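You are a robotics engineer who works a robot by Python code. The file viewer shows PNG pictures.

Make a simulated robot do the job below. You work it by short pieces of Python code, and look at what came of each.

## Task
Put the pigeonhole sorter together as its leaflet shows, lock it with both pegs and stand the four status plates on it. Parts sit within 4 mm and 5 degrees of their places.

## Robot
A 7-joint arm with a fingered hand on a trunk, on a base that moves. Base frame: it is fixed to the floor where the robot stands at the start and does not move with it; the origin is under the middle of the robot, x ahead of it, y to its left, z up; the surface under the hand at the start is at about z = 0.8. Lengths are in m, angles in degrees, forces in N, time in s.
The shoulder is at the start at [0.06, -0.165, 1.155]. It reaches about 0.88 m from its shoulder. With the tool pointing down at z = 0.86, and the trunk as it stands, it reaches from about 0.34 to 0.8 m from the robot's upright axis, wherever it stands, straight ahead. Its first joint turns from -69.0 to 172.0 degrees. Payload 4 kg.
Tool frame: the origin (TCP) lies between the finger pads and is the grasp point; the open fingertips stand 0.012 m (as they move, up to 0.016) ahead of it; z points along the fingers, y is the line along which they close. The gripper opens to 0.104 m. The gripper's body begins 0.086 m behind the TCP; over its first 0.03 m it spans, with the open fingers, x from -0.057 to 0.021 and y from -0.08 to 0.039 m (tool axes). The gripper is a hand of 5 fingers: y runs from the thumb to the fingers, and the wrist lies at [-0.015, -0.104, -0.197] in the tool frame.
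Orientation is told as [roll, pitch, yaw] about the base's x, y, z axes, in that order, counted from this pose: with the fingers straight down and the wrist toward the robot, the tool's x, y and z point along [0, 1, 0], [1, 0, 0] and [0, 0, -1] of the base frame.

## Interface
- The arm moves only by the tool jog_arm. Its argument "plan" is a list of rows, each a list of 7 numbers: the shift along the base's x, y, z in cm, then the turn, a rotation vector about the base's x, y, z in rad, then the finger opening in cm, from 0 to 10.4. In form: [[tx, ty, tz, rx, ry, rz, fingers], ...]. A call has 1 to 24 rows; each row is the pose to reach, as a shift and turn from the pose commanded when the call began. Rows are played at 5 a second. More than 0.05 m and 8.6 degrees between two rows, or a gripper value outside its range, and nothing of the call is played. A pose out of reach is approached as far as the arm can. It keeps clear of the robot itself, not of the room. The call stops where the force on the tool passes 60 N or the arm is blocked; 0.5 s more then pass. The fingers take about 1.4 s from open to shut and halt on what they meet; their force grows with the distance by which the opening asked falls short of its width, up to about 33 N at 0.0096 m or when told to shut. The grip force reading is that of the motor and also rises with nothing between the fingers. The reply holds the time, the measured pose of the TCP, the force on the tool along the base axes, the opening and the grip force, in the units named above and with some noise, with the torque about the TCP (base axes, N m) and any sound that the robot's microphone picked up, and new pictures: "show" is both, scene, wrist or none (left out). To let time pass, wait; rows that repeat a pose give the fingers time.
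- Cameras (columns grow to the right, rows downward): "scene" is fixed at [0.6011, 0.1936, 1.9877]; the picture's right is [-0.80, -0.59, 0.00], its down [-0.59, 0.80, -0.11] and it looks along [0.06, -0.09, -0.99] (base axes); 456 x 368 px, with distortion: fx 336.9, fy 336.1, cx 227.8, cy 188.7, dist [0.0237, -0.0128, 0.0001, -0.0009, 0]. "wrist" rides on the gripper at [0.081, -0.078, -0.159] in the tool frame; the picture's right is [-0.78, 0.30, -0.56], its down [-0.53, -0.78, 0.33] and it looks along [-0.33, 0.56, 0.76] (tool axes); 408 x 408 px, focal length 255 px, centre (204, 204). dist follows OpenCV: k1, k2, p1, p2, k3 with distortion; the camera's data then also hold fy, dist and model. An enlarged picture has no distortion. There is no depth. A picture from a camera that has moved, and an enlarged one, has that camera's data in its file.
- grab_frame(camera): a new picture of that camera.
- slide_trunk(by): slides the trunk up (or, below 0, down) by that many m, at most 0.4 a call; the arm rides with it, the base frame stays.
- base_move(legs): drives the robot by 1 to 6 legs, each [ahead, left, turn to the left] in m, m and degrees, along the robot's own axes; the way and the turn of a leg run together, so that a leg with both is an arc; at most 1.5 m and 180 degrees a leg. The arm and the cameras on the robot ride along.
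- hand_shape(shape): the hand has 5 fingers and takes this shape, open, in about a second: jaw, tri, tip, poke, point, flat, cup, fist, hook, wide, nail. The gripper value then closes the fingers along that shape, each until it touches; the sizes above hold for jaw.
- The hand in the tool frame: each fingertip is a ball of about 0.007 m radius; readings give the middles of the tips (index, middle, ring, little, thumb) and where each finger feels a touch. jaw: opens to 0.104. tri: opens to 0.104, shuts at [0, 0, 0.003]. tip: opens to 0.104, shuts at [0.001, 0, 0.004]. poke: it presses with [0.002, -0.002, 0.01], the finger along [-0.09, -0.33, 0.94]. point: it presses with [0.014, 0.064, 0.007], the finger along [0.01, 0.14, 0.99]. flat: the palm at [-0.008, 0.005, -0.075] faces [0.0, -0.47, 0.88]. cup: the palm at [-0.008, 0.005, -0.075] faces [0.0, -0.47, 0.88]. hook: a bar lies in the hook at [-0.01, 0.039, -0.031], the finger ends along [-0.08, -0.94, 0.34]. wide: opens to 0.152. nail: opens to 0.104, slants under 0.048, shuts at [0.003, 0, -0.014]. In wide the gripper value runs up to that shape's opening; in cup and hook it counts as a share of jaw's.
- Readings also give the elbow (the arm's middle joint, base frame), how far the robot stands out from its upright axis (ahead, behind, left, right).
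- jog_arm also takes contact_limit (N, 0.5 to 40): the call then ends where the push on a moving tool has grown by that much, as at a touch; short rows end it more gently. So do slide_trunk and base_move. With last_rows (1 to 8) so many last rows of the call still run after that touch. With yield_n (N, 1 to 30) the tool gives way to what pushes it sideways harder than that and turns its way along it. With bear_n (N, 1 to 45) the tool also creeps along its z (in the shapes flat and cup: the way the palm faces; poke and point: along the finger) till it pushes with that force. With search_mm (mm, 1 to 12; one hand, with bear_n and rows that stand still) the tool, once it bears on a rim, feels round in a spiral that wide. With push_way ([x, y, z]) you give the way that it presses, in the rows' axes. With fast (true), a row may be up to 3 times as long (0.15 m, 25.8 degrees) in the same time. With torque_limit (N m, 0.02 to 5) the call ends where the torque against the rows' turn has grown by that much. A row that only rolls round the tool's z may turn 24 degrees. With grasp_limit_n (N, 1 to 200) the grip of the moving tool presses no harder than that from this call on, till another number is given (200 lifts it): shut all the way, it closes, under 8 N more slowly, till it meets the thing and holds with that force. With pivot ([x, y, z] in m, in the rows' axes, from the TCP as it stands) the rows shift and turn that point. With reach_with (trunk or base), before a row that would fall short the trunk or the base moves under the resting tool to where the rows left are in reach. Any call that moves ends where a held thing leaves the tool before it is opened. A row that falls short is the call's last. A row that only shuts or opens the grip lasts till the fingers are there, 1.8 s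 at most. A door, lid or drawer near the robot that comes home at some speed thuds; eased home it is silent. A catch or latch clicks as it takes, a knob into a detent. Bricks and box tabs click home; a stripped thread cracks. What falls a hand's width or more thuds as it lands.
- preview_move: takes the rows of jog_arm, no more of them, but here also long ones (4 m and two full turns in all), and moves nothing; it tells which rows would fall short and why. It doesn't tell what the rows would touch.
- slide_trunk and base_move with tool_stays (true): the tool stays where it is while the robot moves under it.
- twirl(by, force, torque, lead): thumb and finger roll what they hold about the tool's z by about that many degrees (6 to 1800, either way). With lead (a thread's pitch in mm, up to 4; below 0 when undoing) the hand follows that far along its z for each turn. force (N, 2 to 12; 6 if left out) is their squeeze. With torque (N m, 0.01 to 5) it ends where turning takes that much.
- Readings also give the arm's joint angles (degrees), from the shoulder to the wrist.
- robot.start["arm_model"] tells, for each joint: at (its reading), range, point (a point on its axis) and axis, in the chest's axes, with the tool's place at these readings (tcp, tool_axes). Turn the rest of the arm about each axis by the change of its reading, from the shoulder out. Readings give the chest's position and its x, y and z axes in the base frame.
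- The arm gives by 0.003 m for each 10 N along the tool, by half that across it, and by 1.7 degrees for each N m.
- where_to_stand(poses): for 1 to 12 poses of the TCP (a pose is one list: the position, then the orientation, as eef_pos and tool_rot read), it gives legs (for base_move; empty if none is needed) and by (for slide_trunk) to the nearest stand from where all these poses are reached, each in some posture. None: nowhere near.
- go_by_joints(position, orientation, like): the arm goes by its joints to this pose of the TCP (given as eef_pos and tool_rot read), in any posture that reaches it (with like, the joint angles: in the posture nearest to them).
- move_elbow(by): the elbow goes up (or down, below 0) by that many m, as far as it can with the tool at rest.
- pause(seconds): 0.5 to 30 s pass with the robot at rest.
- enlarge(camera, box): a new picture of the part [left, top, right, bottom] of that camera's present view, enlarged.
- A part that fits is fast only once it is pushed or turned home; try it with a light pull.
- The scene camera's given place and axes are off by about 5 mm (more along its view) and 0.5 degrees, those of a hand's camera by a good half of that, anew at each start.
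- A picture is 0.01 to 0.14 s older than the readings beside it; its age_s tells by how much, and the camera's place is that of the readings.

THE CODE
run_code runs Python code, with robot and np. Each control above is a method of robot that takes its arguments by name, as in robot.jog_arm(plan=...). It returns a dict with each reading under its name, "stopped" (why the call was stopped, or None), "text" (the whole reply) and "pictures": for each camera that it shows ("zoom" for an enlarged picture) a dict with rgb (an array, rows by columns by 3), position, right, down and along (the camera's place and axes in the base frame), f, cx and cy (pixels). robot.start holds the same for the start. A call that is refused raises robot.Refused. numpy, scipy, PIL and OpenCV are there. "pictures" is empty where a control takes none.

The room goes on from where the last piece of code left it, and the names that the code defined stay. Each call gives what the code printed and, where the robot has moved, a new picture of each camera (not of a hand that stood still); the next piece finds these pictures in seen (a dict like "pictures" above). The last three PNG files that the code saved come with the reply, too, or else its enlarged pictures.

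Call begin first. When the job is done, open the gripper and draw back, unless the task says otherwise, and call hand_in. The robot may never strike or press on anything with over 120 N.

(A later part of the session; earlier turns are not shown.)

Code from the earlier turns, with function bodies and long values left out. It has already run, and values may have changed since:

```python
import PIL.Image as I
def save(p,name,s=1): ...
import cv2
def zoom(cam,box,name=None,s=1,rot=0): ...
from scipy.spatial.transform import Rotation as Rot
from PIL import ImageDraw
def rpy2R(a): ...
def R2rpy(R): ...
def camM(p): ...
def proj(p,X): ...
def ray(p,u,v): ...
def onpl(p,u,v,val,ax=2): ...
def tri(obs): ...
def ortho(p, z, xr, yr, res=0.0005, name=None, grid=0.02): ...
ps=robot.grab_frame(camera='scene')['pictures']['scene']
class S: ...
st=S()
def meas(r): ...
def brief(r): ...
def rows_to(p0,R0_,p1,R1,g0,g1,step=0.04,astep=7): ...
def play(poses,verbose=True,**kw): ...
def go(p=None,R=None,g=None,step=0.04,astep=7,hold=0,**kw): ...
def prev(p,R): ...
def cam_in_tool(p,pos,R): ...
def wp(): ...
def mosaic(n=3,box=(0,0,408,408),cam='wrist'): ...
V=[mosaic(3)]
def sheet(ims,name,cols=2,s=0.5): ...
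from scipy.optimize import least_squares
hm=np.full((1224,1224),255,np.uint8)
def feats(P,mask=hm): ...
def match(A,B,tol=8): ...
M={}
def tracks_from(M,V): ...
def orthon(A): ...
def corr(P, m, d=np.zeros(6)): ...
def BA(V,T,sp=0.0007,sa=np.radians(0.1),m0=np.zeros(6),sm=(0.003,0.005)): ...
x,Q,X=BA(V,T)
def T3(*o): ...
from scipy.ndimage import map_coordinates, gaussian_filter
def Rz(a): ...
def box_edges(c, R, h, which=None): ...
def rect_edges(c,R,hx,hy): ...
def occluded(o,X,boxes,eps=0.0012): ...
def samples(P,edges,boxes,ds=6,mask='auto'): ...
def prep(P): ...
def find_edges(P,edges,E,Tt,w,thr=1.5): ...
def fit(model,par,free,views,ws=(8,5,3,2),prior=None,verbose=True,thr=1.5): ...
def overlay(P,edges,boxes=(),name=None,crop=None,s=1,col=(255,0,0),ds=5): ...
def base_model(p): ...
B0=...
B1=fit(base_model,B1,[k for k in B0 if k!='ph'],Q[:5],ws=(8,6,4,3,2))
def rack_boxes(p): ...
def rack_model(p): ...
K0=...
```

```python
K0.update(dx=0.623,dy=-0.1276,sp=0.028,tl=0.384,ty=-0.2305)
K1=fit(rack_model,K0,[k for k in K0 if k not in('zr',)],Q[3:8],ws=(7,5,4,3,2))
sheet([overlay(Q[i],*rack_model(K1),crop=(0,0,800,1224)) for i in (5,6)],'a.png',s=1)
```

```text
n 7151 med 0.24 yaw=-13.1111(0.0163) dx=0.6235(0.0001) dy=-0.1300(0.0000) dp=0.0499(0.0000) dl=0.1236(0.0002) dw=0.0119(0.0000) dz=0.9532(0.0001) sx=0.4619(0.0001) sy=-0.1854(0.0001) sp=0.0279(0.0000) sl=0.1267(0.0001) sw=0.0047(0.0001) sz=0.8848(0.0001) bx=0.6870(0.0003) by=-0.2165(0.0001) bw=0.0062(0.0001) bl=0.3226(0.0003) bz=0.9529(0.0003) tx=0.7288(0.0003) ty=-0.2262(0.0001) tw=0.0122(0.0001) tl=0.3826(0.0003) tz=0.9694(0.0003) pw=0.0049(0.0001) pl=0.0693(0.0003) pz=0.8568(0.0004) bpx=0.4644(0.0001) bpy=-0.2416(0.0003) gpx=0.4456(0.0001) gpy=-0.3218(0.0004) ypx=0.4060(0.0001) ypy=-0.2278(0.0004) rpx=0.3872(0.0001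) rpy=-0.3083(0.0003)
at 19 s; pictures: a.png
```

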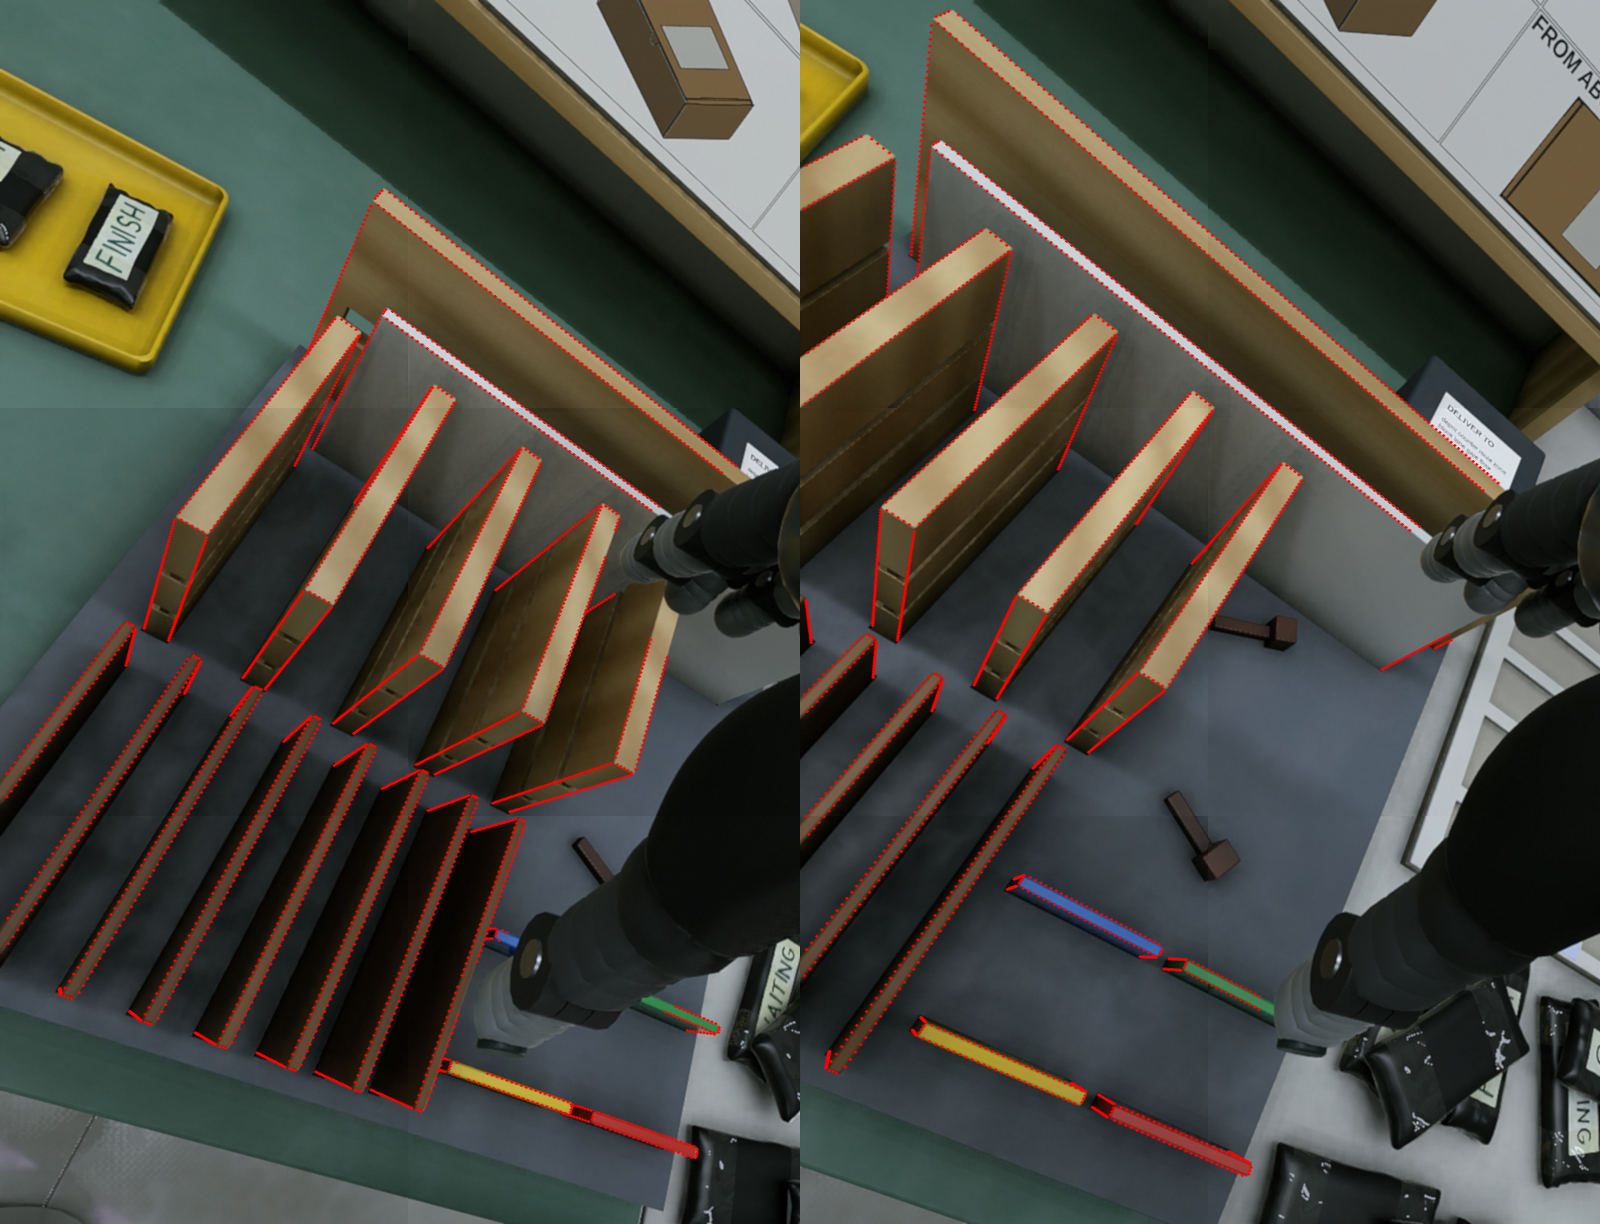

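```python
AM=robot.start['arm_model']; AT=np.array(AM['at']); RG=np.array(AM['range']); PT=np.array(AM['point']); AX=np.array(AM['axis']); AX/=np.linalg.norm(AX,axis=1)[:,None]
TCP0=np.array(AM['tcp']); TA0=orthon(np.array(AM['tool_axes']).T)
def rod(a,t):
    K=np.array([[0,-a[2],a[1]],[a[2],0,-a[0]],[-a[1],a[0],0]]); return np.eye(3)+np.sin(t)*K+(1-np.cos(t))*K@K
def fk(q,full=False):
    R=np.eye(3);t=np.zeros(3);ps=[];ax=[]
    for i in range(7):
        ps.append(R@PT[i]+t); ax.append(R@AX[i])
        Ri=rod(AX[i],np.radians(q[i]-AT[i])); t=t+R@(PT[i]-Ri@PT[i]); R=R@Ri
    if full: return R@TCP0+t,R@TA0,np.array(ps),np.array(ax)
    return R@TCP0+t,R@TA0
def ik(p,R,q0,it=60,null=0.05):
    q=np.array(q0,float); mid=RG.mean(1); hw=(RG[:,1]-RG[:,0])/2
    for k in range(it):
        pp,RR,ps,ax=fk(q,True); e=np.r_[p-pp,0.25*Rot.from_matrix(R@RR.T).as_rotvec()]
        J=np.r_[np.cross(ax,pp-ps).T,0.25*ax.T]; Ji=J.T@np.linalg.inv(J@J.T+1e-4*np.eye(6))
        z=(q-mid)/hw; dq=Ji@e
        if k<it-8: dq=dq+(np.eye(7)-Ji@J)@(-null*8*z**5)
        dq*=min(1,0.35/np.abs(dq).max()); q=np.clip(q+np.degrees(dq),RG[:,0],RG[:,1])
    pp,RR=fk(q); return q,np.linalg.norm(p-pp)+0.25*Rot.from_matrix(R@RR.T).magnitude()
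def to_chest(p,R,b):
    # b=(x,y,heading,chest z)
    H=Rz(b[2]); return H.T@(np.array(p)-[b[0],b[1],b[3]]),H.T@R
rng=np.random.default_rng(0)
def sols(p,R,b=(0.003,-0.001,0,1.155),n=14,show=True):
    R=np.array(R,float)
    if R.shape==(3,): R=rpy2R(R)
    pc,Rc=to_chest(p,R,b); out=[]
    for k in range(n):
        q,e=ik(pc,Rc,rng.uniform(RG[:,0],RG[:,1]) if k else AT)
        if e<1e-3 and all(np.abs(q-o[0]).max()>25 for o in out):
            ps=fk(q,True)[2]; out.append((q,np.minimum(q-RG[:,0],RG[:,1]-q).min(),Rz(b[2])@ps[3]+[b[0],b[1],b[3]]))
    out.sort(key=lambda o:-o[1])
    if show:
        for q,m,el in out[:4]: print('   q',q.round(0),'margin %.0f'%m,'elbow',el.round(2))
        if not out: print('   none')
    return out
def axesR(y,z):
    y=np.array(y,float);z=np.array(z,float);z/=np.linalg.norm(z);y=y-z*(y@z);y/=np.linalg.norm(y);return np.array([np.cross(y,z),y,z]).T
r=st.last; print(fk(r['joint angles'])[0]+r['chest position'],r['eef_pos'])
UB=Rz(B1['yaw'])[:,0];VB=Rz(B1['yaw'])[:,1];UK=Rz(K1['yaw'])[:,0];VK=Rz(K1['yaw'])[:,1];Z=np.array([0,0,1.])
CB=np.array([B1['x'],B1['y'],B1['z']]); KB=rack_boxes(K1)
tests={'back pick':([0.687,-0.2165,0.94],axesR(UK,-Z)),'back put':(CB+UB*0.069+Z*0.114,axesR(UB,-Z)),
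'div pick4 L':([0.6,-0.227,0.94],axesR(VK,-Z)),'div pick4 R':([0.6,-0.227,0.94],axesR(-VK,-Z)),
'div putL L':(CB+VB*0.156+Z*0.114,axesR(VB,-Z)),'div putL R':(CB+VB*0.156+Z*0.114,axesR(-VB,-Z)),
'div putR L':(CB-VB*0.156+Z*0.114,axesR(VB,-Z)),'div putR R':(CB-VB*0.156+Z*0.114,axesR(-VB,-Z))}
for k,v in tests.items(): print(k); sols(*v)
```

```text
[ 0.5168 -0.3573  1.1036] [0.52, -0.358, 1.0997]
back pick
   q [  94.   44.  -99.   82. -118.   63. -120.] margin 46 elbow [ 0.32 -0.39  1.17]
   q [-64. 146.  42.  82.  80. -42.  69.] margin 1 elbow [ 0.33 -0.34  1.27]
back put
   none
div pick4 L
   q [ 80.  52. -76.  72. -66.  74. 119.] margin 41 elbow [ 0.28 -0.42  1.12]
   q [ 72.  50. -63.  72. 106. -79. -59.] margin 36 elbow [ 0.28 -0.41  1.09]
   q [107. -12. 123.  72.  92.  93.  48.] margin 11 elbow [ 0.38 -0.11  1.25]
   q [-61. 140.  30.  72. -10.  54.  91.] margin 5 elbow [ 0.3  -0.37  1.27]
div pick4 R
   q [ 105.   27. -120.   74.  -92.  103.  -36.] margin 12 elbow [ 0.36 -0.31  1.23]
   q [ 103.   28. -116.   74.   85. -105.  144.] margin 10 elbow [ 0.36 -0.31  1.22]
   q [  56.  -22.   24.   74.  -77. -111.   68.] margin 1 elbow [ 0.33 -0.05  0.99]
div putL L
   none
div putL R
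   none
div putR L
   q [ 73.  18. -68.  84.  85. -69. -21.] margin 41 elbow [ 0.38 -0.25  1.07]
   q [ 105.   17. -115.   84.  -53.   38.  148.] margin 24 elbow [ 0.38 -0.25  1.23]
   q [ 78.  20. -77.  84. -89.  63. 159.] margin 13 elbow [ 0.38 -0.26  1.1 ]
div putR R
   q [ 100.  -18. -115.   47.  -77.  111.  -23.] margin 4 elbow [ 0.37 -0.04  1.2 ]
at 19 s; pictures: none, as the robot has not moved
```

```python
def margin(q): return np.minimum(q-RG[:,0],RG[:,1]-q).min()
def scan(poses,seed,bs):
    out=[]
    for b in bs:
        ms=[]
        for p,R in poses:
            q,e=ik(*to_chest(p,R,b),seed,it=30); ms.append(margin(q) if e<1e-3 else -e*1000)
        out.append((min(ms),b,np.round(ms)))
    out.sort(key=lambda o:-o[0]); return out
def stand(d,v,h,z):
    # d: distance from the table edge; v: along the edge
    c=UK*(0.398-d)+VK*v; return (round(c[0],3),round(c[1],3),h,z)
bs=[stand(d,v,h,z) for d in (0.34,0.40) for v in (0.2,0.3,0.4) for h in (-13,5,-30) for z in (1.155,1.25)]
posesD=[tests[k] for k in ('div pick4 L','div putL L','div putR L')]
for seed in ([80,52,-76,72,-66,74,119],[72,50,-63,72,106,-79,-59]):
    for o in scan(posesD,seed,bs)[:5]: print(o)
    print()
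for o in scan([tests['back pick'],tests['back put']],[94,44,-99,82,-118,63,-120],bs)[:8]: print(o)
```

```text
(np.float64(12.324123589332714), (np.float64(0.043), np.float64(0.195), 5, 1.25), array([35., 12., 33.]))
(np.float64(10.324610257614722), (np.float64(0.125), np.float64(0.279), -13, 1.25), array([26., 10., 38.]))
(np.float64(9.745666959369563), (np.float64(0.102), np.float64(0.182), -13, 1.25), array([37., 10., 27.]))
(np.float64(9.33461054774034), (np.float64(0.043), np.float64(0.195), 5, 1.155), array([27.,  9., 28.]))
(np.float64(8.464891136217595), (np.float64(0.066), np.float64(0.293), 5, 1.25), array([ 8., 11., 41.]))

(np.float64(29.123032713932076), (np.float64(0.102), np.float64(0.182), 5, 1.25), array([37., 32., 29.]))
(np.float64(28.118547920549076), (np.float64(0.043), np.float64(0.195), 5, 1.25), array([28., 30., 42.]))
(np.float64(25.661026143532837), (np.float64(0.102), np.float64(0.182), 5, 1.155), array([29., 33., 26.]))
(np.float64(25.65076462297948), (np.float64(0.125), np.float64(0.279), 5, 1.25), array([26., 44., 28.]))
(np.float64(22.265457257524304), (np.float64(0.043), np.float64(0.195), 5, 1.155), array([22., 31., 39.]))

(np.float64(33.54177173546901), (np.float64(0.102), np.float64(0.182), 5, 1.25), array([40., 34.]))
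(np.float64(32.73236284191273), (np.float64(0.102), np.float64(0.182), 5, 1.155), array([33., 35.]))
(np.float64(31.22411884176597), (np.float64(0.043), np.float64(0.195), 5, 1.25), array([31., 34.]))
(np.float64(26.064418923182558), (np.float64(0.043), np.float64(0.195), 5, 1.155), array([26., 39.]))
(np.float64(21.464868266771422), (np.float64(0.102), np.float64(0.182), -13, 1.155), array([33., 21.]))
(np.float64(20.875680527362277), (np.float64(0.043), np.float64(0.195), -13, 1.155), array([23., 21.]))
(np.float64(20.131771368458946), (np.float64(0.102), np.float64(0.182), -13, 1.25), array([38., 20.]))
(np.float64(19.494288883976765), (np.float64(0.043), np.float64(0.195), -13, 1.25), array([27., 19.]))
at 19 s; pictures: none, as the robot has not moved
```

```python
CT=np.array([0.0811,-0.0779,-0.1598])
CRs=[camM(P)@P['meas'][1] for P in V]; CR=orthon(np.mean(CRs,0)); print(CR)
def tool_from_cam(P):
    R=orthon(camM(P)).T@CR; return np.array(P['position'])-R@CT,R
def sync(r):
    st.last=r; pm,Rm=meas(r); pc,Rc=tool_from_cam(wp()); st.p=0.3*pm+0.7*pc; st.R=orthon(Rm+Rc); print(brief(r),r['robot x, y, heading'],r['joint angles'],r['chest position'])
go([0.48,-0.15,1.12],[0,0,-10])
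sync(robot.slide_trunk(by=0.08))
r=robot.base_move(legs=[[0.07,0.2,5]]); sync(r); print(r['text'])
```

```text
[[-0.7762  0.2955 -0.5569]
 [-0.5347 -0.7766  0.3331]
 [-0.3341  0.5564  0.7608]]
t20 pos [0.481, -0.1499, 1.1207] rot [-0.3, -0.1, -10.0] F [-0.1, 0.3, -0.2] M [0.01, -0.01, -0.01] w 0.1036 gf 0.2 | joints allow a turn about the tool's z of: [300.0, -50.0] err mm [1.  0.1 0.7]
t22 pos [0.4811, -0.1502, 1.1999] rot [-0.2, -0.1, -10.0] F [-0.3, 0.2, -0.9] M [0.02, -0.01, -0.01] w 0.1036 gf 0.1 [0.0, -0.0026, -0.2] [108.9, 54.2, -79.4, 122.3, -103.5, 97.9, -105.6] [0.0038, -0.0036, 1.2335]
t24 pos [0.5521, 0.0977, 1.2013] rot [-0.2, -0.2, -5.1] F [0.1, -0.2, -0.7] M [0.02, 0.02, 0.0] w 0.1036 gf 0.1 [0.0603, 0.2079, 5.0] [109.0, 54.3, -79.3, 122.3, -103.4, 98.0, -105.6] [0.0648, 0.2029, 1.2321]
t: 24.1
eef_pos: [0.5521, 0.0977, 1.2013]
tool_rot: [-0.2, -0.2, -5.1]
wrist_force: [0.1, -0.2, -0.7]
moment: [0.02, 0.02, 0.0]
grip_width: 0.1036
grip_force: 0.1
shape: jaw
fingertips: [[0.0056, 0.0577, 0.0028], [-0.0111, 0.0584, 0.0034], [-0.028, 0.0582, -0.0002], [-0.0423, 0.0565, -0.019], [0.0001, -0.0592, 0.002]]
joint angles: [109.0, 54.3, -79.3, 122.3, -103.4, 98.0, -105.6]
elbow: [0.3577, -0.2003, 1.3052]
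trunk travel left (down, up): [-0.728, 0.182]
robot x, y, heading: [0.0603, 0.2079, 5.0]
stands out: [0.555, 0.24, 0.24, 0.501]
chest position: [0.0648, 0.2029, 1.2321]
chest axes: [[0.9962, 0.0871, -0.0022], [-0.0871, 0.9962, 0.0028], [0.0024, -0.0026, 1.0]]
at 24 s; pictures: scene, wrist
```

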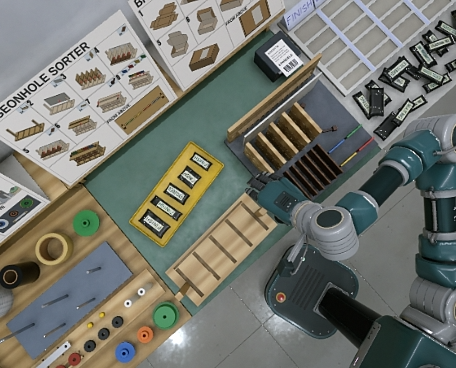

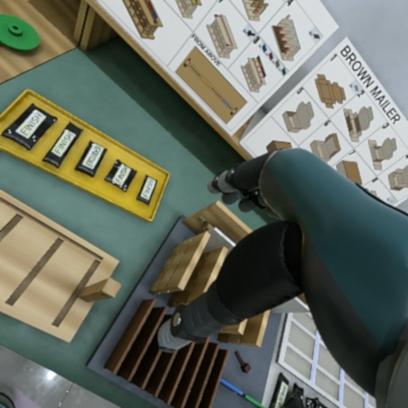

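```python
print(prev([0.58,0.22,1.30],[85,0,-20]))
V.append(mosaic(3))
r=go([0.58,0.22,1.30],[45,0,-20],hold=2); V.append(mosaic(3))
r=go([0.58,0.22,1.30],[88,0,-20],hold=2); print(r['joint angles']); V.append(mosaic(3))
```

```text
every row is in reach
fingertips at the last pose, as now bent (base frame): [[0.636, 0.203, 1.305], [0.637, 0.202, 1.288], [0.635, 0.197, 1.271], [0.626, 0.178, 1.258], [0.526, 0.242, 1.299]]
t26 pos [0.5797, 0.2195, 1.2998] rot [45.1, 0.0, -20.0] F [0.16, 0.05, 0.54] M [0.0, 0.02, 0.01] w 0.1036 gf 0.0 | joints allow a turn about the tool's z of: [280.0, -70.0] err mm [-0.3 -0.5 -0.2]
t28 pos [0.5802, 0.2198, 1.299] rot [88.0, -0.1, -20.1] F [-0.08, 0.19, 0.28] M [0.0, 0.02, 0.01] w 0.1036 gf 0.1 | joints allow a turn about the tool's z of: [360.0, -10.0] err mm [ 0.2 -0.2 -1. ]
[76.4, 61.0, -61.1, 136.2, -155.7, 49.5, -24.5]
at 28 s; pictures: scene, wrist, 167_zoom.png, 168_zoom.png, 169_zoom.png
```

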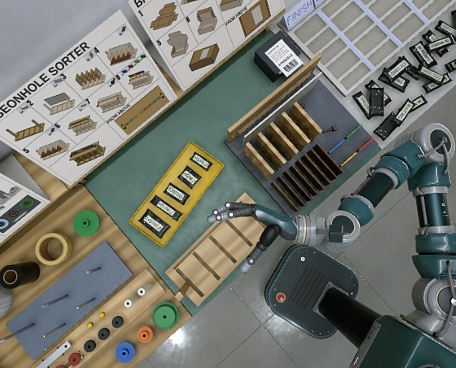

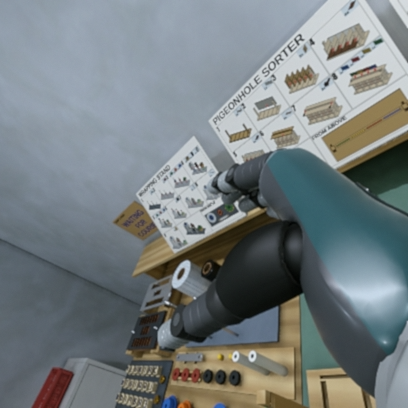

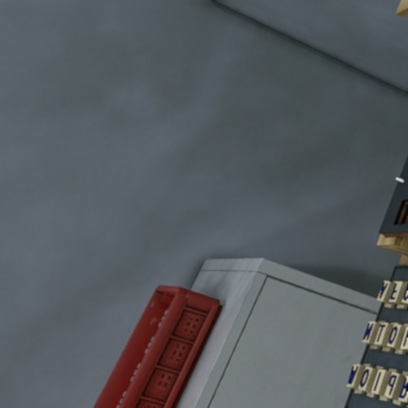

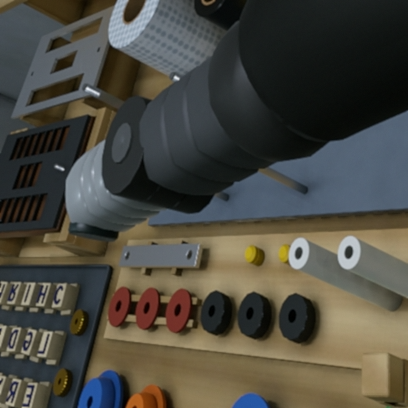

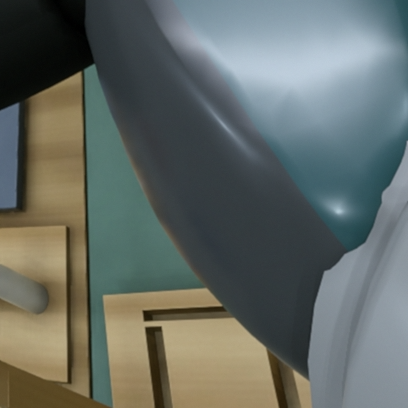

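```python
def planeview(P,o,a,b,ar,br,res=0.00025,grid=0.01):
    # picture of the plane o + s*a + t*b ; s right, t down
    ss=np.arange(ar[0],ar[1],res); tt=np.arange(br[0],br[1],res); Sg,Tg=np.meshgrid(ss,tt)
    uv=(proj(P,o+Sg.reshape(-1,1)*a+Tg.reshape(-1,1)*b)-0.5).astype(np.float32)
    im=cv2.remap(P['rgb'],uv[:,0].reshape(Sg.shape),uv[:,1].reshape(Sg.shape),cv2.INTER_CUBIC)
    J=I.fromarray(im); d=ImageDraw.Draw(J)
    if grid:
        gs=np.arange(np.ceil(ar[0]/grid)*grid,ar[1],grid); gt=np.arange(np.ceil(br[0]/grid)*grid,br[1],grid)
        for s in gs:
            u=(s-ar[0])/res; d.text((u-8,2),'%.0f'%(s*1000),fill=(255,255,0))
            for t in gt:
                v=(t-br[0])/res; d.point([(u,v),(u+1,v),(u-1,v),(u,v+1),(u,v-1)],fill=(255,0,0))
        for t in gt: d.text((2,(t-br[0])/res-5),'%.0f'%(t*1000),fill=(255,255,0))
    return np.array(J)
def scene_at(X,w=100):
    u,v=proj(ps,X)[0]; h=w*368/456
    l=int(np.clip(u-w/2,0,456-w)); t=int(np.clip(v-h/2,0,368-h-1))
    return zoom('scene',[l,t,l+w,int(t+h)])
def handprof():
    P=scene_at(st.p-st.R[:,2]*0.04,110)
    return planeview(P,st.p+st.R[:,0]*0.003,st.R[:,1],st.R[:,2],(-0.08,0.08),(-0.12,0.03),0.0003)
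ims=[]
for g in (6,3,1.5,0.3):
    r=go(g=g,hold=3); print(r['fingertips']); ims.append(handprof())
sheet(ims,'a.png',s=1)
```

```text
t30 pos [0.5804, 0.2196, 1.299] rot [88.0, -0.1, -20.1] F [0.14, -0.01, -0.01] M [0.01, -0.01, 0.02] w 0.0592 gf 0.1 | joints allow a turn about the tool's z of: [360.0, -10.0] err mm [ 0.4 -0.4 -1. ]
[[0.006, 0.037, 0.0043], [-0.0112, 0.0366, 0.0037], [-0.027, 0.0376, 0.0002], [-0.043, 0.0405, -0.0121], [0.0003, -0.0371, 0.003]]
t31 pos [0.5805, 0.2196, 1.299] rot [88.0, -0.1, -20.1] F [-0.04, 0.06, 0.07] M [0.0, 0.02, 0.0] w 0.0302 gf 0.0 | joints allow a turn about the tool's z of: [360.0, -10.0] err mm [ 0.5 -0.4 -1. ]
[[0.0064, 0.0211, 0.0037], [-0.0114, 0.0218, 0.0039], [-0.0269, 0.0232, -0.0002], [-0.0432, 0.025, -0.0125], [-0.0001, -0.023, 0.0028]]
t33 pos [0.5805, 0.2196, 1.299] rot [88.0, -0.1, -20.1] F [-0.1, -0.02, -0.21] M [-0.02, 0.0, 0.0] w 0.0160 gf 0.0 | joints allow a turn about the tool's z of: [360.0, -10.0] err mm [ 0.5 -0.4 -1. ]
[[0.0057, 0.0154, 0.0038], [-0.0109, 0.0149, 0.0039], [-0.0278, 0.0145, -0.0005], [-0.0422, 0.0166, -0.0122], [0.0002, -0.0139, 0.0031]]
t35 pos [0.5805, 0.2196, 1.299] rot [88.0, -0.1, -20.1] F [0.09, 0.13, -0.05] M [-0.01, 0.01, 0.02] w 0.0014 gf 0.1 | joints allow a turn about the tool's z of: [360.0, -10.0] err mm [ 0.5 -0.4 -1. ]
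[[0.0058, 0.0074, 0.004], [-0.0116, 0.009, 0.0039], [-0.0272, 0.0092, -0.0001], [-0.0429, 0.0115, -0.0121], [-0.0003, -0.0091, 0.0026]]
at 35 s; pictures: scene, wrist, a.png
```

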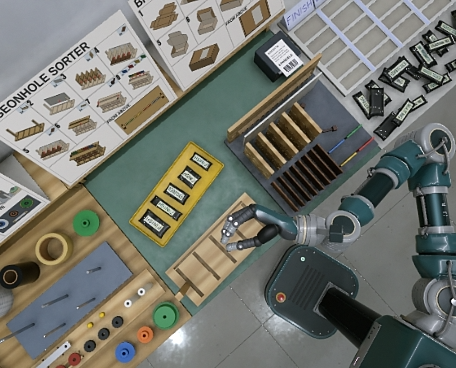

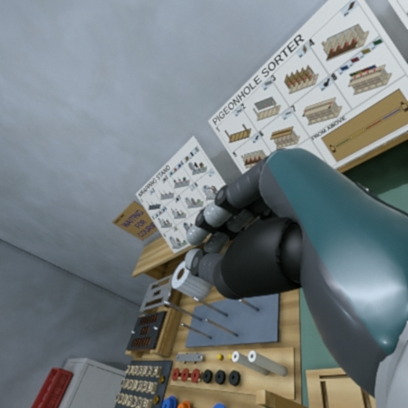

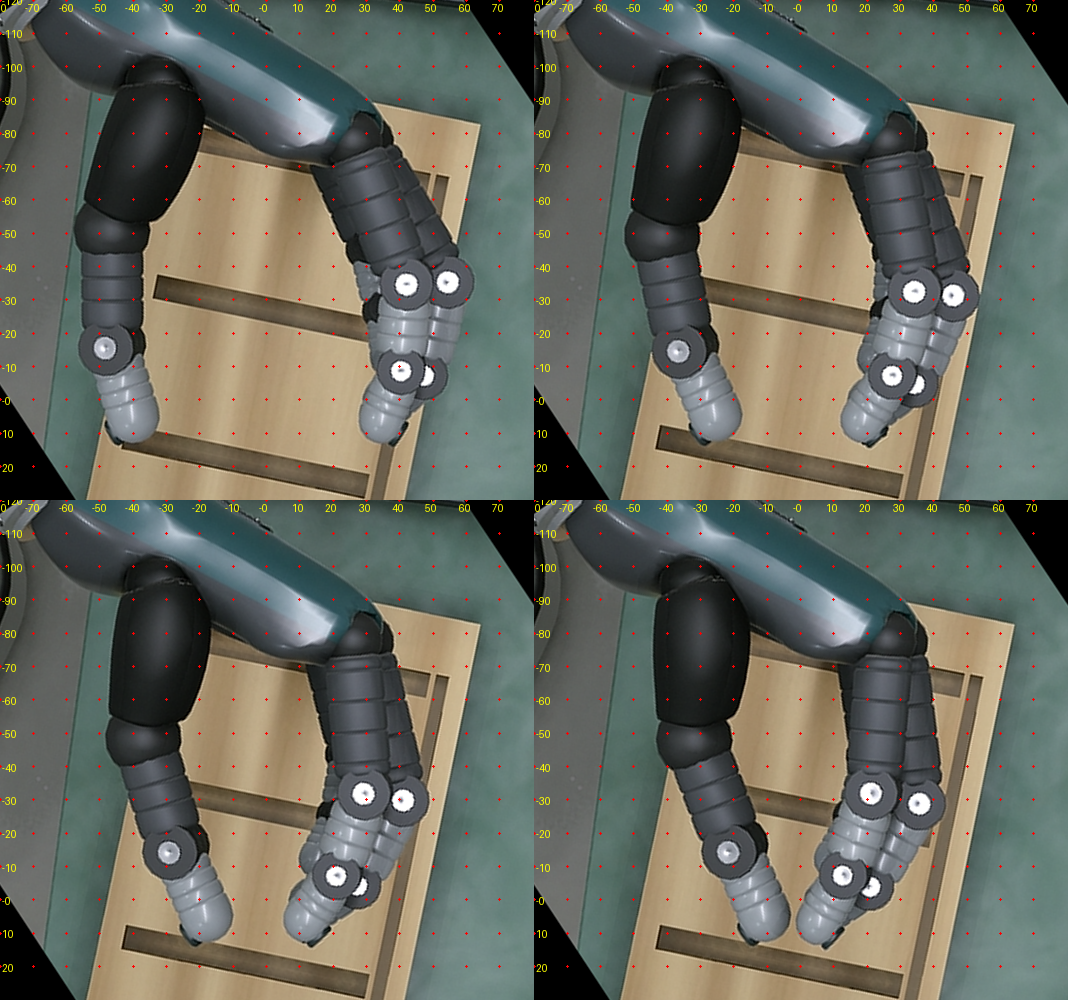

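```python
ims=[];wi=[]
for sh in ('tip','tri','nail'):
    r=robot.hand_shape(shape=sh); st.g=10.4
    for g in (2.0,0.6):
        r=go(g=g,hold=4); print(sh,g,r['fingertips']); ims.append(handprof())
    wi.append(wp())
sheet(ims,'a.png',s=1); sheet(wi,'b.png',cols=3,s=1)
```

```text
t38 pos [0.5804, 0.2196, 1.299] rot [88.0, -0.1, -20.1] F [-0.02, 0.03, -0.25] M [0.01, 0.01, -0.01] w 0.0165 gf 0.0 | joints allow a turn about the tool's z of: [360.0, -10.0] err mm [ 0.4 -0.4 -1. ]
tip 2.0 [[-0.0003, 0.0155, 0.0045], [-0.0079, -0.0028, -0.0471], [-0.0249, -0.0072, -0.0553], [-0.0356, -0.0082, -0.0615], [-0.0003, -0.0174, 0.0028]]
t40 pos [0.5804, 0.2196, 1.299] rot [88.0, -0.1, -20.1] F [0.06, 0.17, -0.02] M [0.01, 0.01, -0.04] w 0.0057 gf 0.1 | joints allow a turn about the tool's z of: [360.0, -10.0] err mm [ 0.4 -0.4 -1. ]
tip 0.6 [[0.0008, 0.0104, 0.0041], [-0.0079, -0.0028, -0.0471], [-0.0249, -0.0072, -0.0553], [-0.0359, -0.0074, -0.0616], [-0.0004, -0.0104, 0.003]]
t43 pos [0.5804, 0.2196, 1.299] rot [88.0, -0.1, -20.1] F [0.07, -0.01, 0.2] M [-0.01, -0.01, 0.05] w 0.0187 gf 0.0 | joints allow a turn about the tool's z of: [360.0, -10.0] err mm [ 0.4 -0.4 -1. ]
tri 2.0 [[0.0097, 0.0169, 0.0036], [-0.0083, 0.0169, 0.004], [-0.0249, -0.0072, -0.0553], [-0.0371, -0.0084, -0.0625], [0.0001, -0.0174, 0.0031]]
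t45 pos [0.5804, 0.2196, 1.299] rot [88.0, -0.1, -20.1] F [0.09, -0.14, 0.02] M [-0.01, -0.02, -0.01] w 0.0063 gf 0.1 | joints allow a turn about the tool's z of: [360.0, -10.0] err mm [ 0.4 -0.4 -1. ]
tri 0.6 [[0.0088, 0.0105, 0.004], [-0.009, 0.0095, 0.0045], [-0.0253, -0.0071, -0.0563], [-0.0357, -0.0081, -0.0619], [0.0004, -0.0108, 0.0029]]
t49 pos [0.5804, 0.2196, 1.299] rot [88.0, -0.1, -20.1] F [-0.04, -0.1, 0.09] M [0.01, -0.03, 0.0] w 0.0189 gf 0.1 | joints allow a turn about the tool's z of: [360.0, -10.0] err mm [ 0.4 -0.4 -1. ]
nail 2.0 [[0.0033, 0.0174, -0.0131], [-0.0088, -0.0037, -0.0469], [-0.0254, -0.0074, -0.0551], [-0.0357, -0.0081, -0.0619], [0.0022, -0.0184, -0.0141]]
t50 pos [0.5804, 0.2196, 1.299] rot [88.0, -0.1, -20.1] F [-0.06, 0.01, 0.03] M [0.02, -0.01, 0.0] w 0.0070 gf 0.0 | joints allow a turn about the tool's z of: [360.0, -10.0] err mm [ 0.4 -0.4 -1. ]
nail 0.6 [[0.0041, 0.0101, -0.0129], [-0.0088, -0.0037, -0.0469], [-0.0254, -0.0074, -0.0551], [-0.037, -0.0086, -0.0608], [0.003, -0.0107, -0.0142]]
at 51 s; pictures: scene, wrist, a.png, b.png
```

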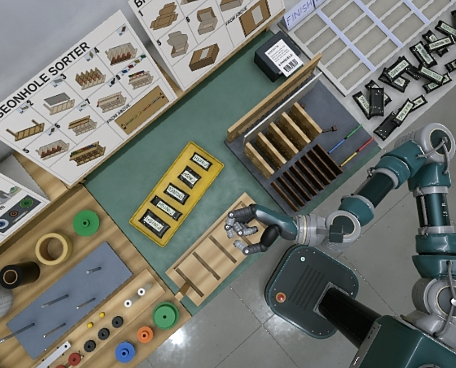

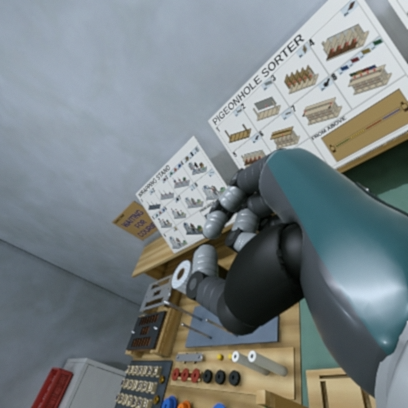

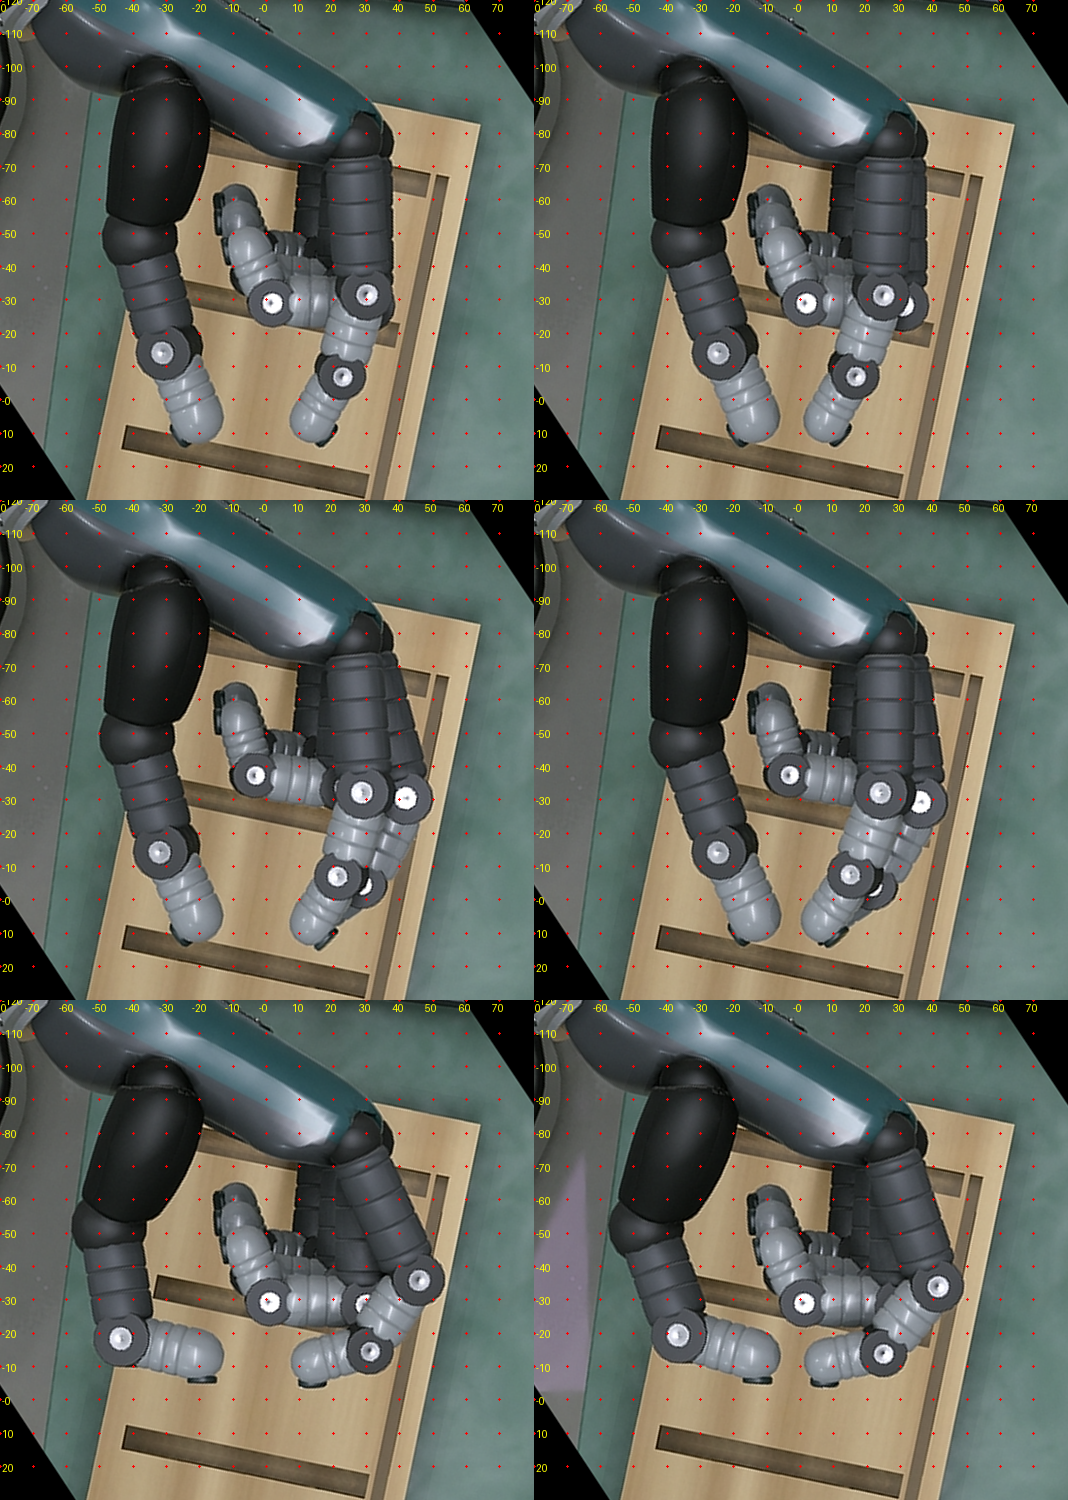

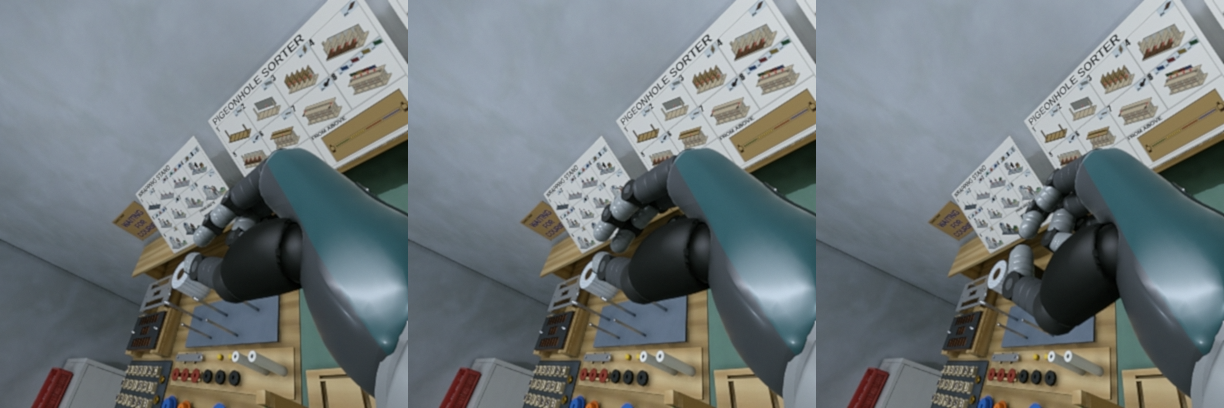

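```python
for j in range(8,len(V)):
    for i in range(j): M[i,j]=match(V[i],V[j],tol=10)
print({k:len(v) for k,v in M.items() if k[1]>=8})
T=tracks_from(M,V); x,Q,X=BA(V,T)
robot.hand_shape(shape='tip'); st.g=10.4
r=go([0.60,0.0,1.15],axesR(UK,-Z),g=1.8,hold=2); print(r['joint angles'])
save(wp(),'a.png')
```

```text
{(0, 8): 317, (1, 8): 86, (2, 8): 523, (3, 8): 599, (4, 8): 506, (5, 8): 60, (6, 8): 9, (7, 8): 1, (0, 9): 162, (1, 9): 307, (2, 9): 238, (3, 9): 101, (4, 9): 79, (5, 9): 0, (6, 9): 1, (7, 9): 0, (8, 9): 205, (0, 10): 98, (1, 10): 118, (2, 10): 140, (3, 10): 53, (4, 10): 97, (5, 10): 0, (6, 10): 0, (7, 10): 0, (8, 10): 151, (9, 10): 462}
median px 0.3167146469956565 mount [-0.433   1.9858  3.9178] [-0.0806 -0.02    0.1399] sd [0.5194 0.6645 0.891 ] [0.0601 0.0611 0.0656]
[[-0.86 -0.2  -0.03 -0.08 -0.1  -0.  ]
 [-0.16  0.24 -0.66 -0.07 -0.07  0.08]
 [ 0.13 -0.37 -0.32  0.1  -0.04  0.06]
 [ 0.15  0.34  0.03  0.01  0.05 -0.04]
 [ 0.03 -0.77  0.66  0.08 -0.09 -0.03]
 [-0.2   0.16 -0.05  0.02  0.04  0.04]
 [ 0.17  0.05 -0.78  0.11  0.07 -0.09]
 [-0.39  0.3   1.1  -0.05 -0.01  0.04]
 [ 0.75 -0.04  0.03 -0.03  0.06  0.03]
 [ 0.7  -0.11  0.44  0.03  0.09 -0.13]
 [-0.3   0.4  -0.43 -0.   -0.08  0.05]]
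t55 pos [0.5995, 0.0005, 1.1499] rot [0.0, -0.1, -13.1] F [-0.11, -0.01, 0.03] M [0.03, 0.0, 0.01] w 0.0195 gf 0.1 | joints allow a turn about the tool's z of: [300.0, -40.0] err mm [-0.5  0.5 -0.1]
[99.6, 65.8, -79.7, 117.7, -112.5, 91.4, -113.3]
at 55 s; pictures: scene, wrist, a.png
```

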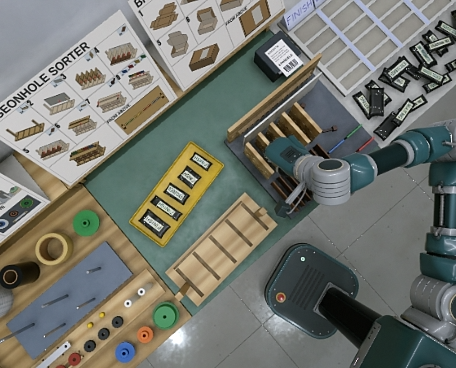

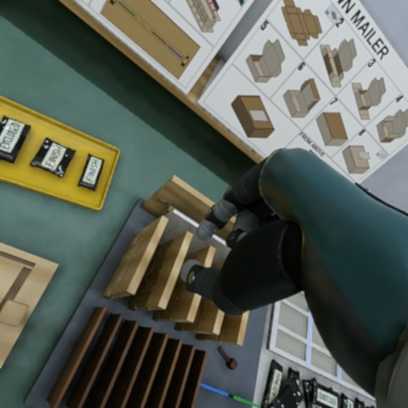

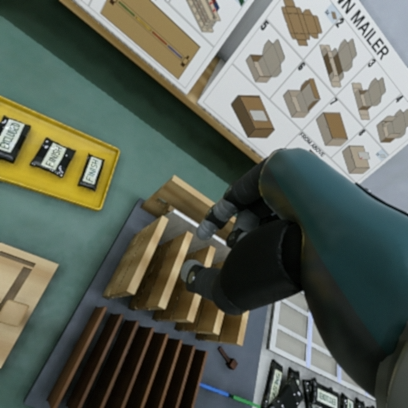

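```python
MOUNT=x[:6].copy()
B1=fit(base_model,B1,[k for k in B0 if k!='ph'],Q[:5]+[Q[8]],ws=(4,3,2))
K1=fit(rack_model,K1,[k for k in K0 if k not in('zr',)],Q[3:9],ws=(4,3,2))
def setframes():
    global UB,VB,UK,VK,CB,KB,RB,RK
    RB=Rz(B1['yaw']);RK=Rz(K1['yaw']);UB,VB=RB[:,0],RB[:,1];UK,VK=RK[:,0],RK[:,1];CB=np.array([B1['x'],B1['y'],B1['z']]);KB=rack_boxes(K1)
setframes()
def look(n=3,box=(0,0,408,408)):
    P=mosaic(n,box); tp,tR=tool_from_cam(P); C=corr(P,MOUNT); C['tp'],C['tR']=tp,tR; C['n']=n; C['box']=box
    mk=np.full((408*n,408*n),255,np.uint8); cv2.fillPoly(mk,[(HP*n/3).astype(np.int32)],0)
    C['mask']=mk[box[1]*n:box[3]*n,box[0]*n:box[2]*n]
    return C
HP=np.array([[520,790],[580,690],[640,580],[790,440],[920,425],[1224,620],[1224,1224],[1100,1224],[880,930],[680,960],[540,880]])
def draw_tips(P,r,im,crop=(0,0),s=1):
    for t in r['fingertips']:
        X=P['tp']+P['tR']@np.array(t); u,v=proj(P,X)[0]; rad=0.007*P['f']/((X-P['position'])@P['along'])
        cv2.circle(im,(int((u-crop[0])*s),int((v-crop[1])*s)),int(rad*s),(0,255,0),1)
    return im
pb=np.array([K1['bx'],K1['by'],K1['bz']])
r=go(pb+Z*0.09,axesR(UK,-Z)); r=go(pb+Z*0.03,hold=2,step=0.02); print(r['joint angles'])
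P=look(3); print((P['tp']-pb)@RK)
im=overlay(P,*rack_model(K1)); draw_tips(P,r,im); save(im,'a.png')
```

```text
n 4160 med 0.32 x=0.5681(0.0002) y=0.2696(0.0000) z=0.8279(0.0002) yaw=-8.4862(0.0166) pitch=0.0775(0.0000) sl=0.1249(0.0003) sw=0.0122(0.0001) bu=0.0689(0.0002) bw=0.0063(0.0001) bl=0.3225(0.0007) ou=0.0041(0.0002) ow=0.1574(0.0001) ol=0.3822(0.0003) pu=0.0003(0.0002) pv=0.1720(0.0001) pa=0.0197(0.0001) pb=0.0193(0.0001)
n 8078 med 0.21 yaw=-13.0989(0.0152) dx=0.6228(0.0001) dy=-0.1298(0.0000) dp=0.0499(0.0000) dl=0.1240(0.0001) dw=0.0119(0.0000) dz=0.9532(0.0001) sx=0.4610(0.0001) sy=-0.1854(0.0001) sp=0.0279(0.0000) sl=0.1267(0.0001) sw=0.0047(0.0000) sz=0.8844(0.0001) bx=0.6867(0.0002) by=-0.2165(0.0001) bw=0.0063(0.0001) bl=0.3229(0.0003) bz=0.9527(0.0003) tx=0.7285(0.0003) ty=-0.2262(0.0001) tw=0.0122(0.0001) tl=0.3828(0.0003) tz=0.9693(0.0003) pw=0.0048(0.0001) pl=0.0695(0.0003) pz=0.8563(0.0004) bpx=0.4637(0.0001) bpy=-0.2414(0.0002) gpx=0.4448(0.0001) gpy=-0.3218(0.0003) ypx=0.4054(0.0001) ypy=-0.2278(0.0003) rpx=0.3866(0.0001) rpy=-0.3084(0.0003)
t57 pos [0.6861, -0.2154, 1.0417] rot [0.1, 0.0, -13.1] F [-0.5, -0.4, -0.4] M [-0.01, 0.0, 0.01] w 0.0194 gf 0.1 | joints allow a turn about the tool's z of: [130.0, -10.0] err mm [-0.6  1.1 -1. ]
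t58 pos [0.6875, -0.218, 0.9804] rot [0.1, -0.1, -13.1] F [-0.14, -0.12, -0.23] M [-0.02, 0.0, -0.03] w 0.0194 gf 0.0 | joints allow a turn about the tool's z of: [130.0, -10.0] err mm [ 0.8 -1.5 -2.3]
[77.8, 75.2, -84.4, 84.9, -113.8, 51.7, -143.8]
[-0.001  -0.0001  0.0293]
at 58 s; pictures: scene, wrist, a.png
```

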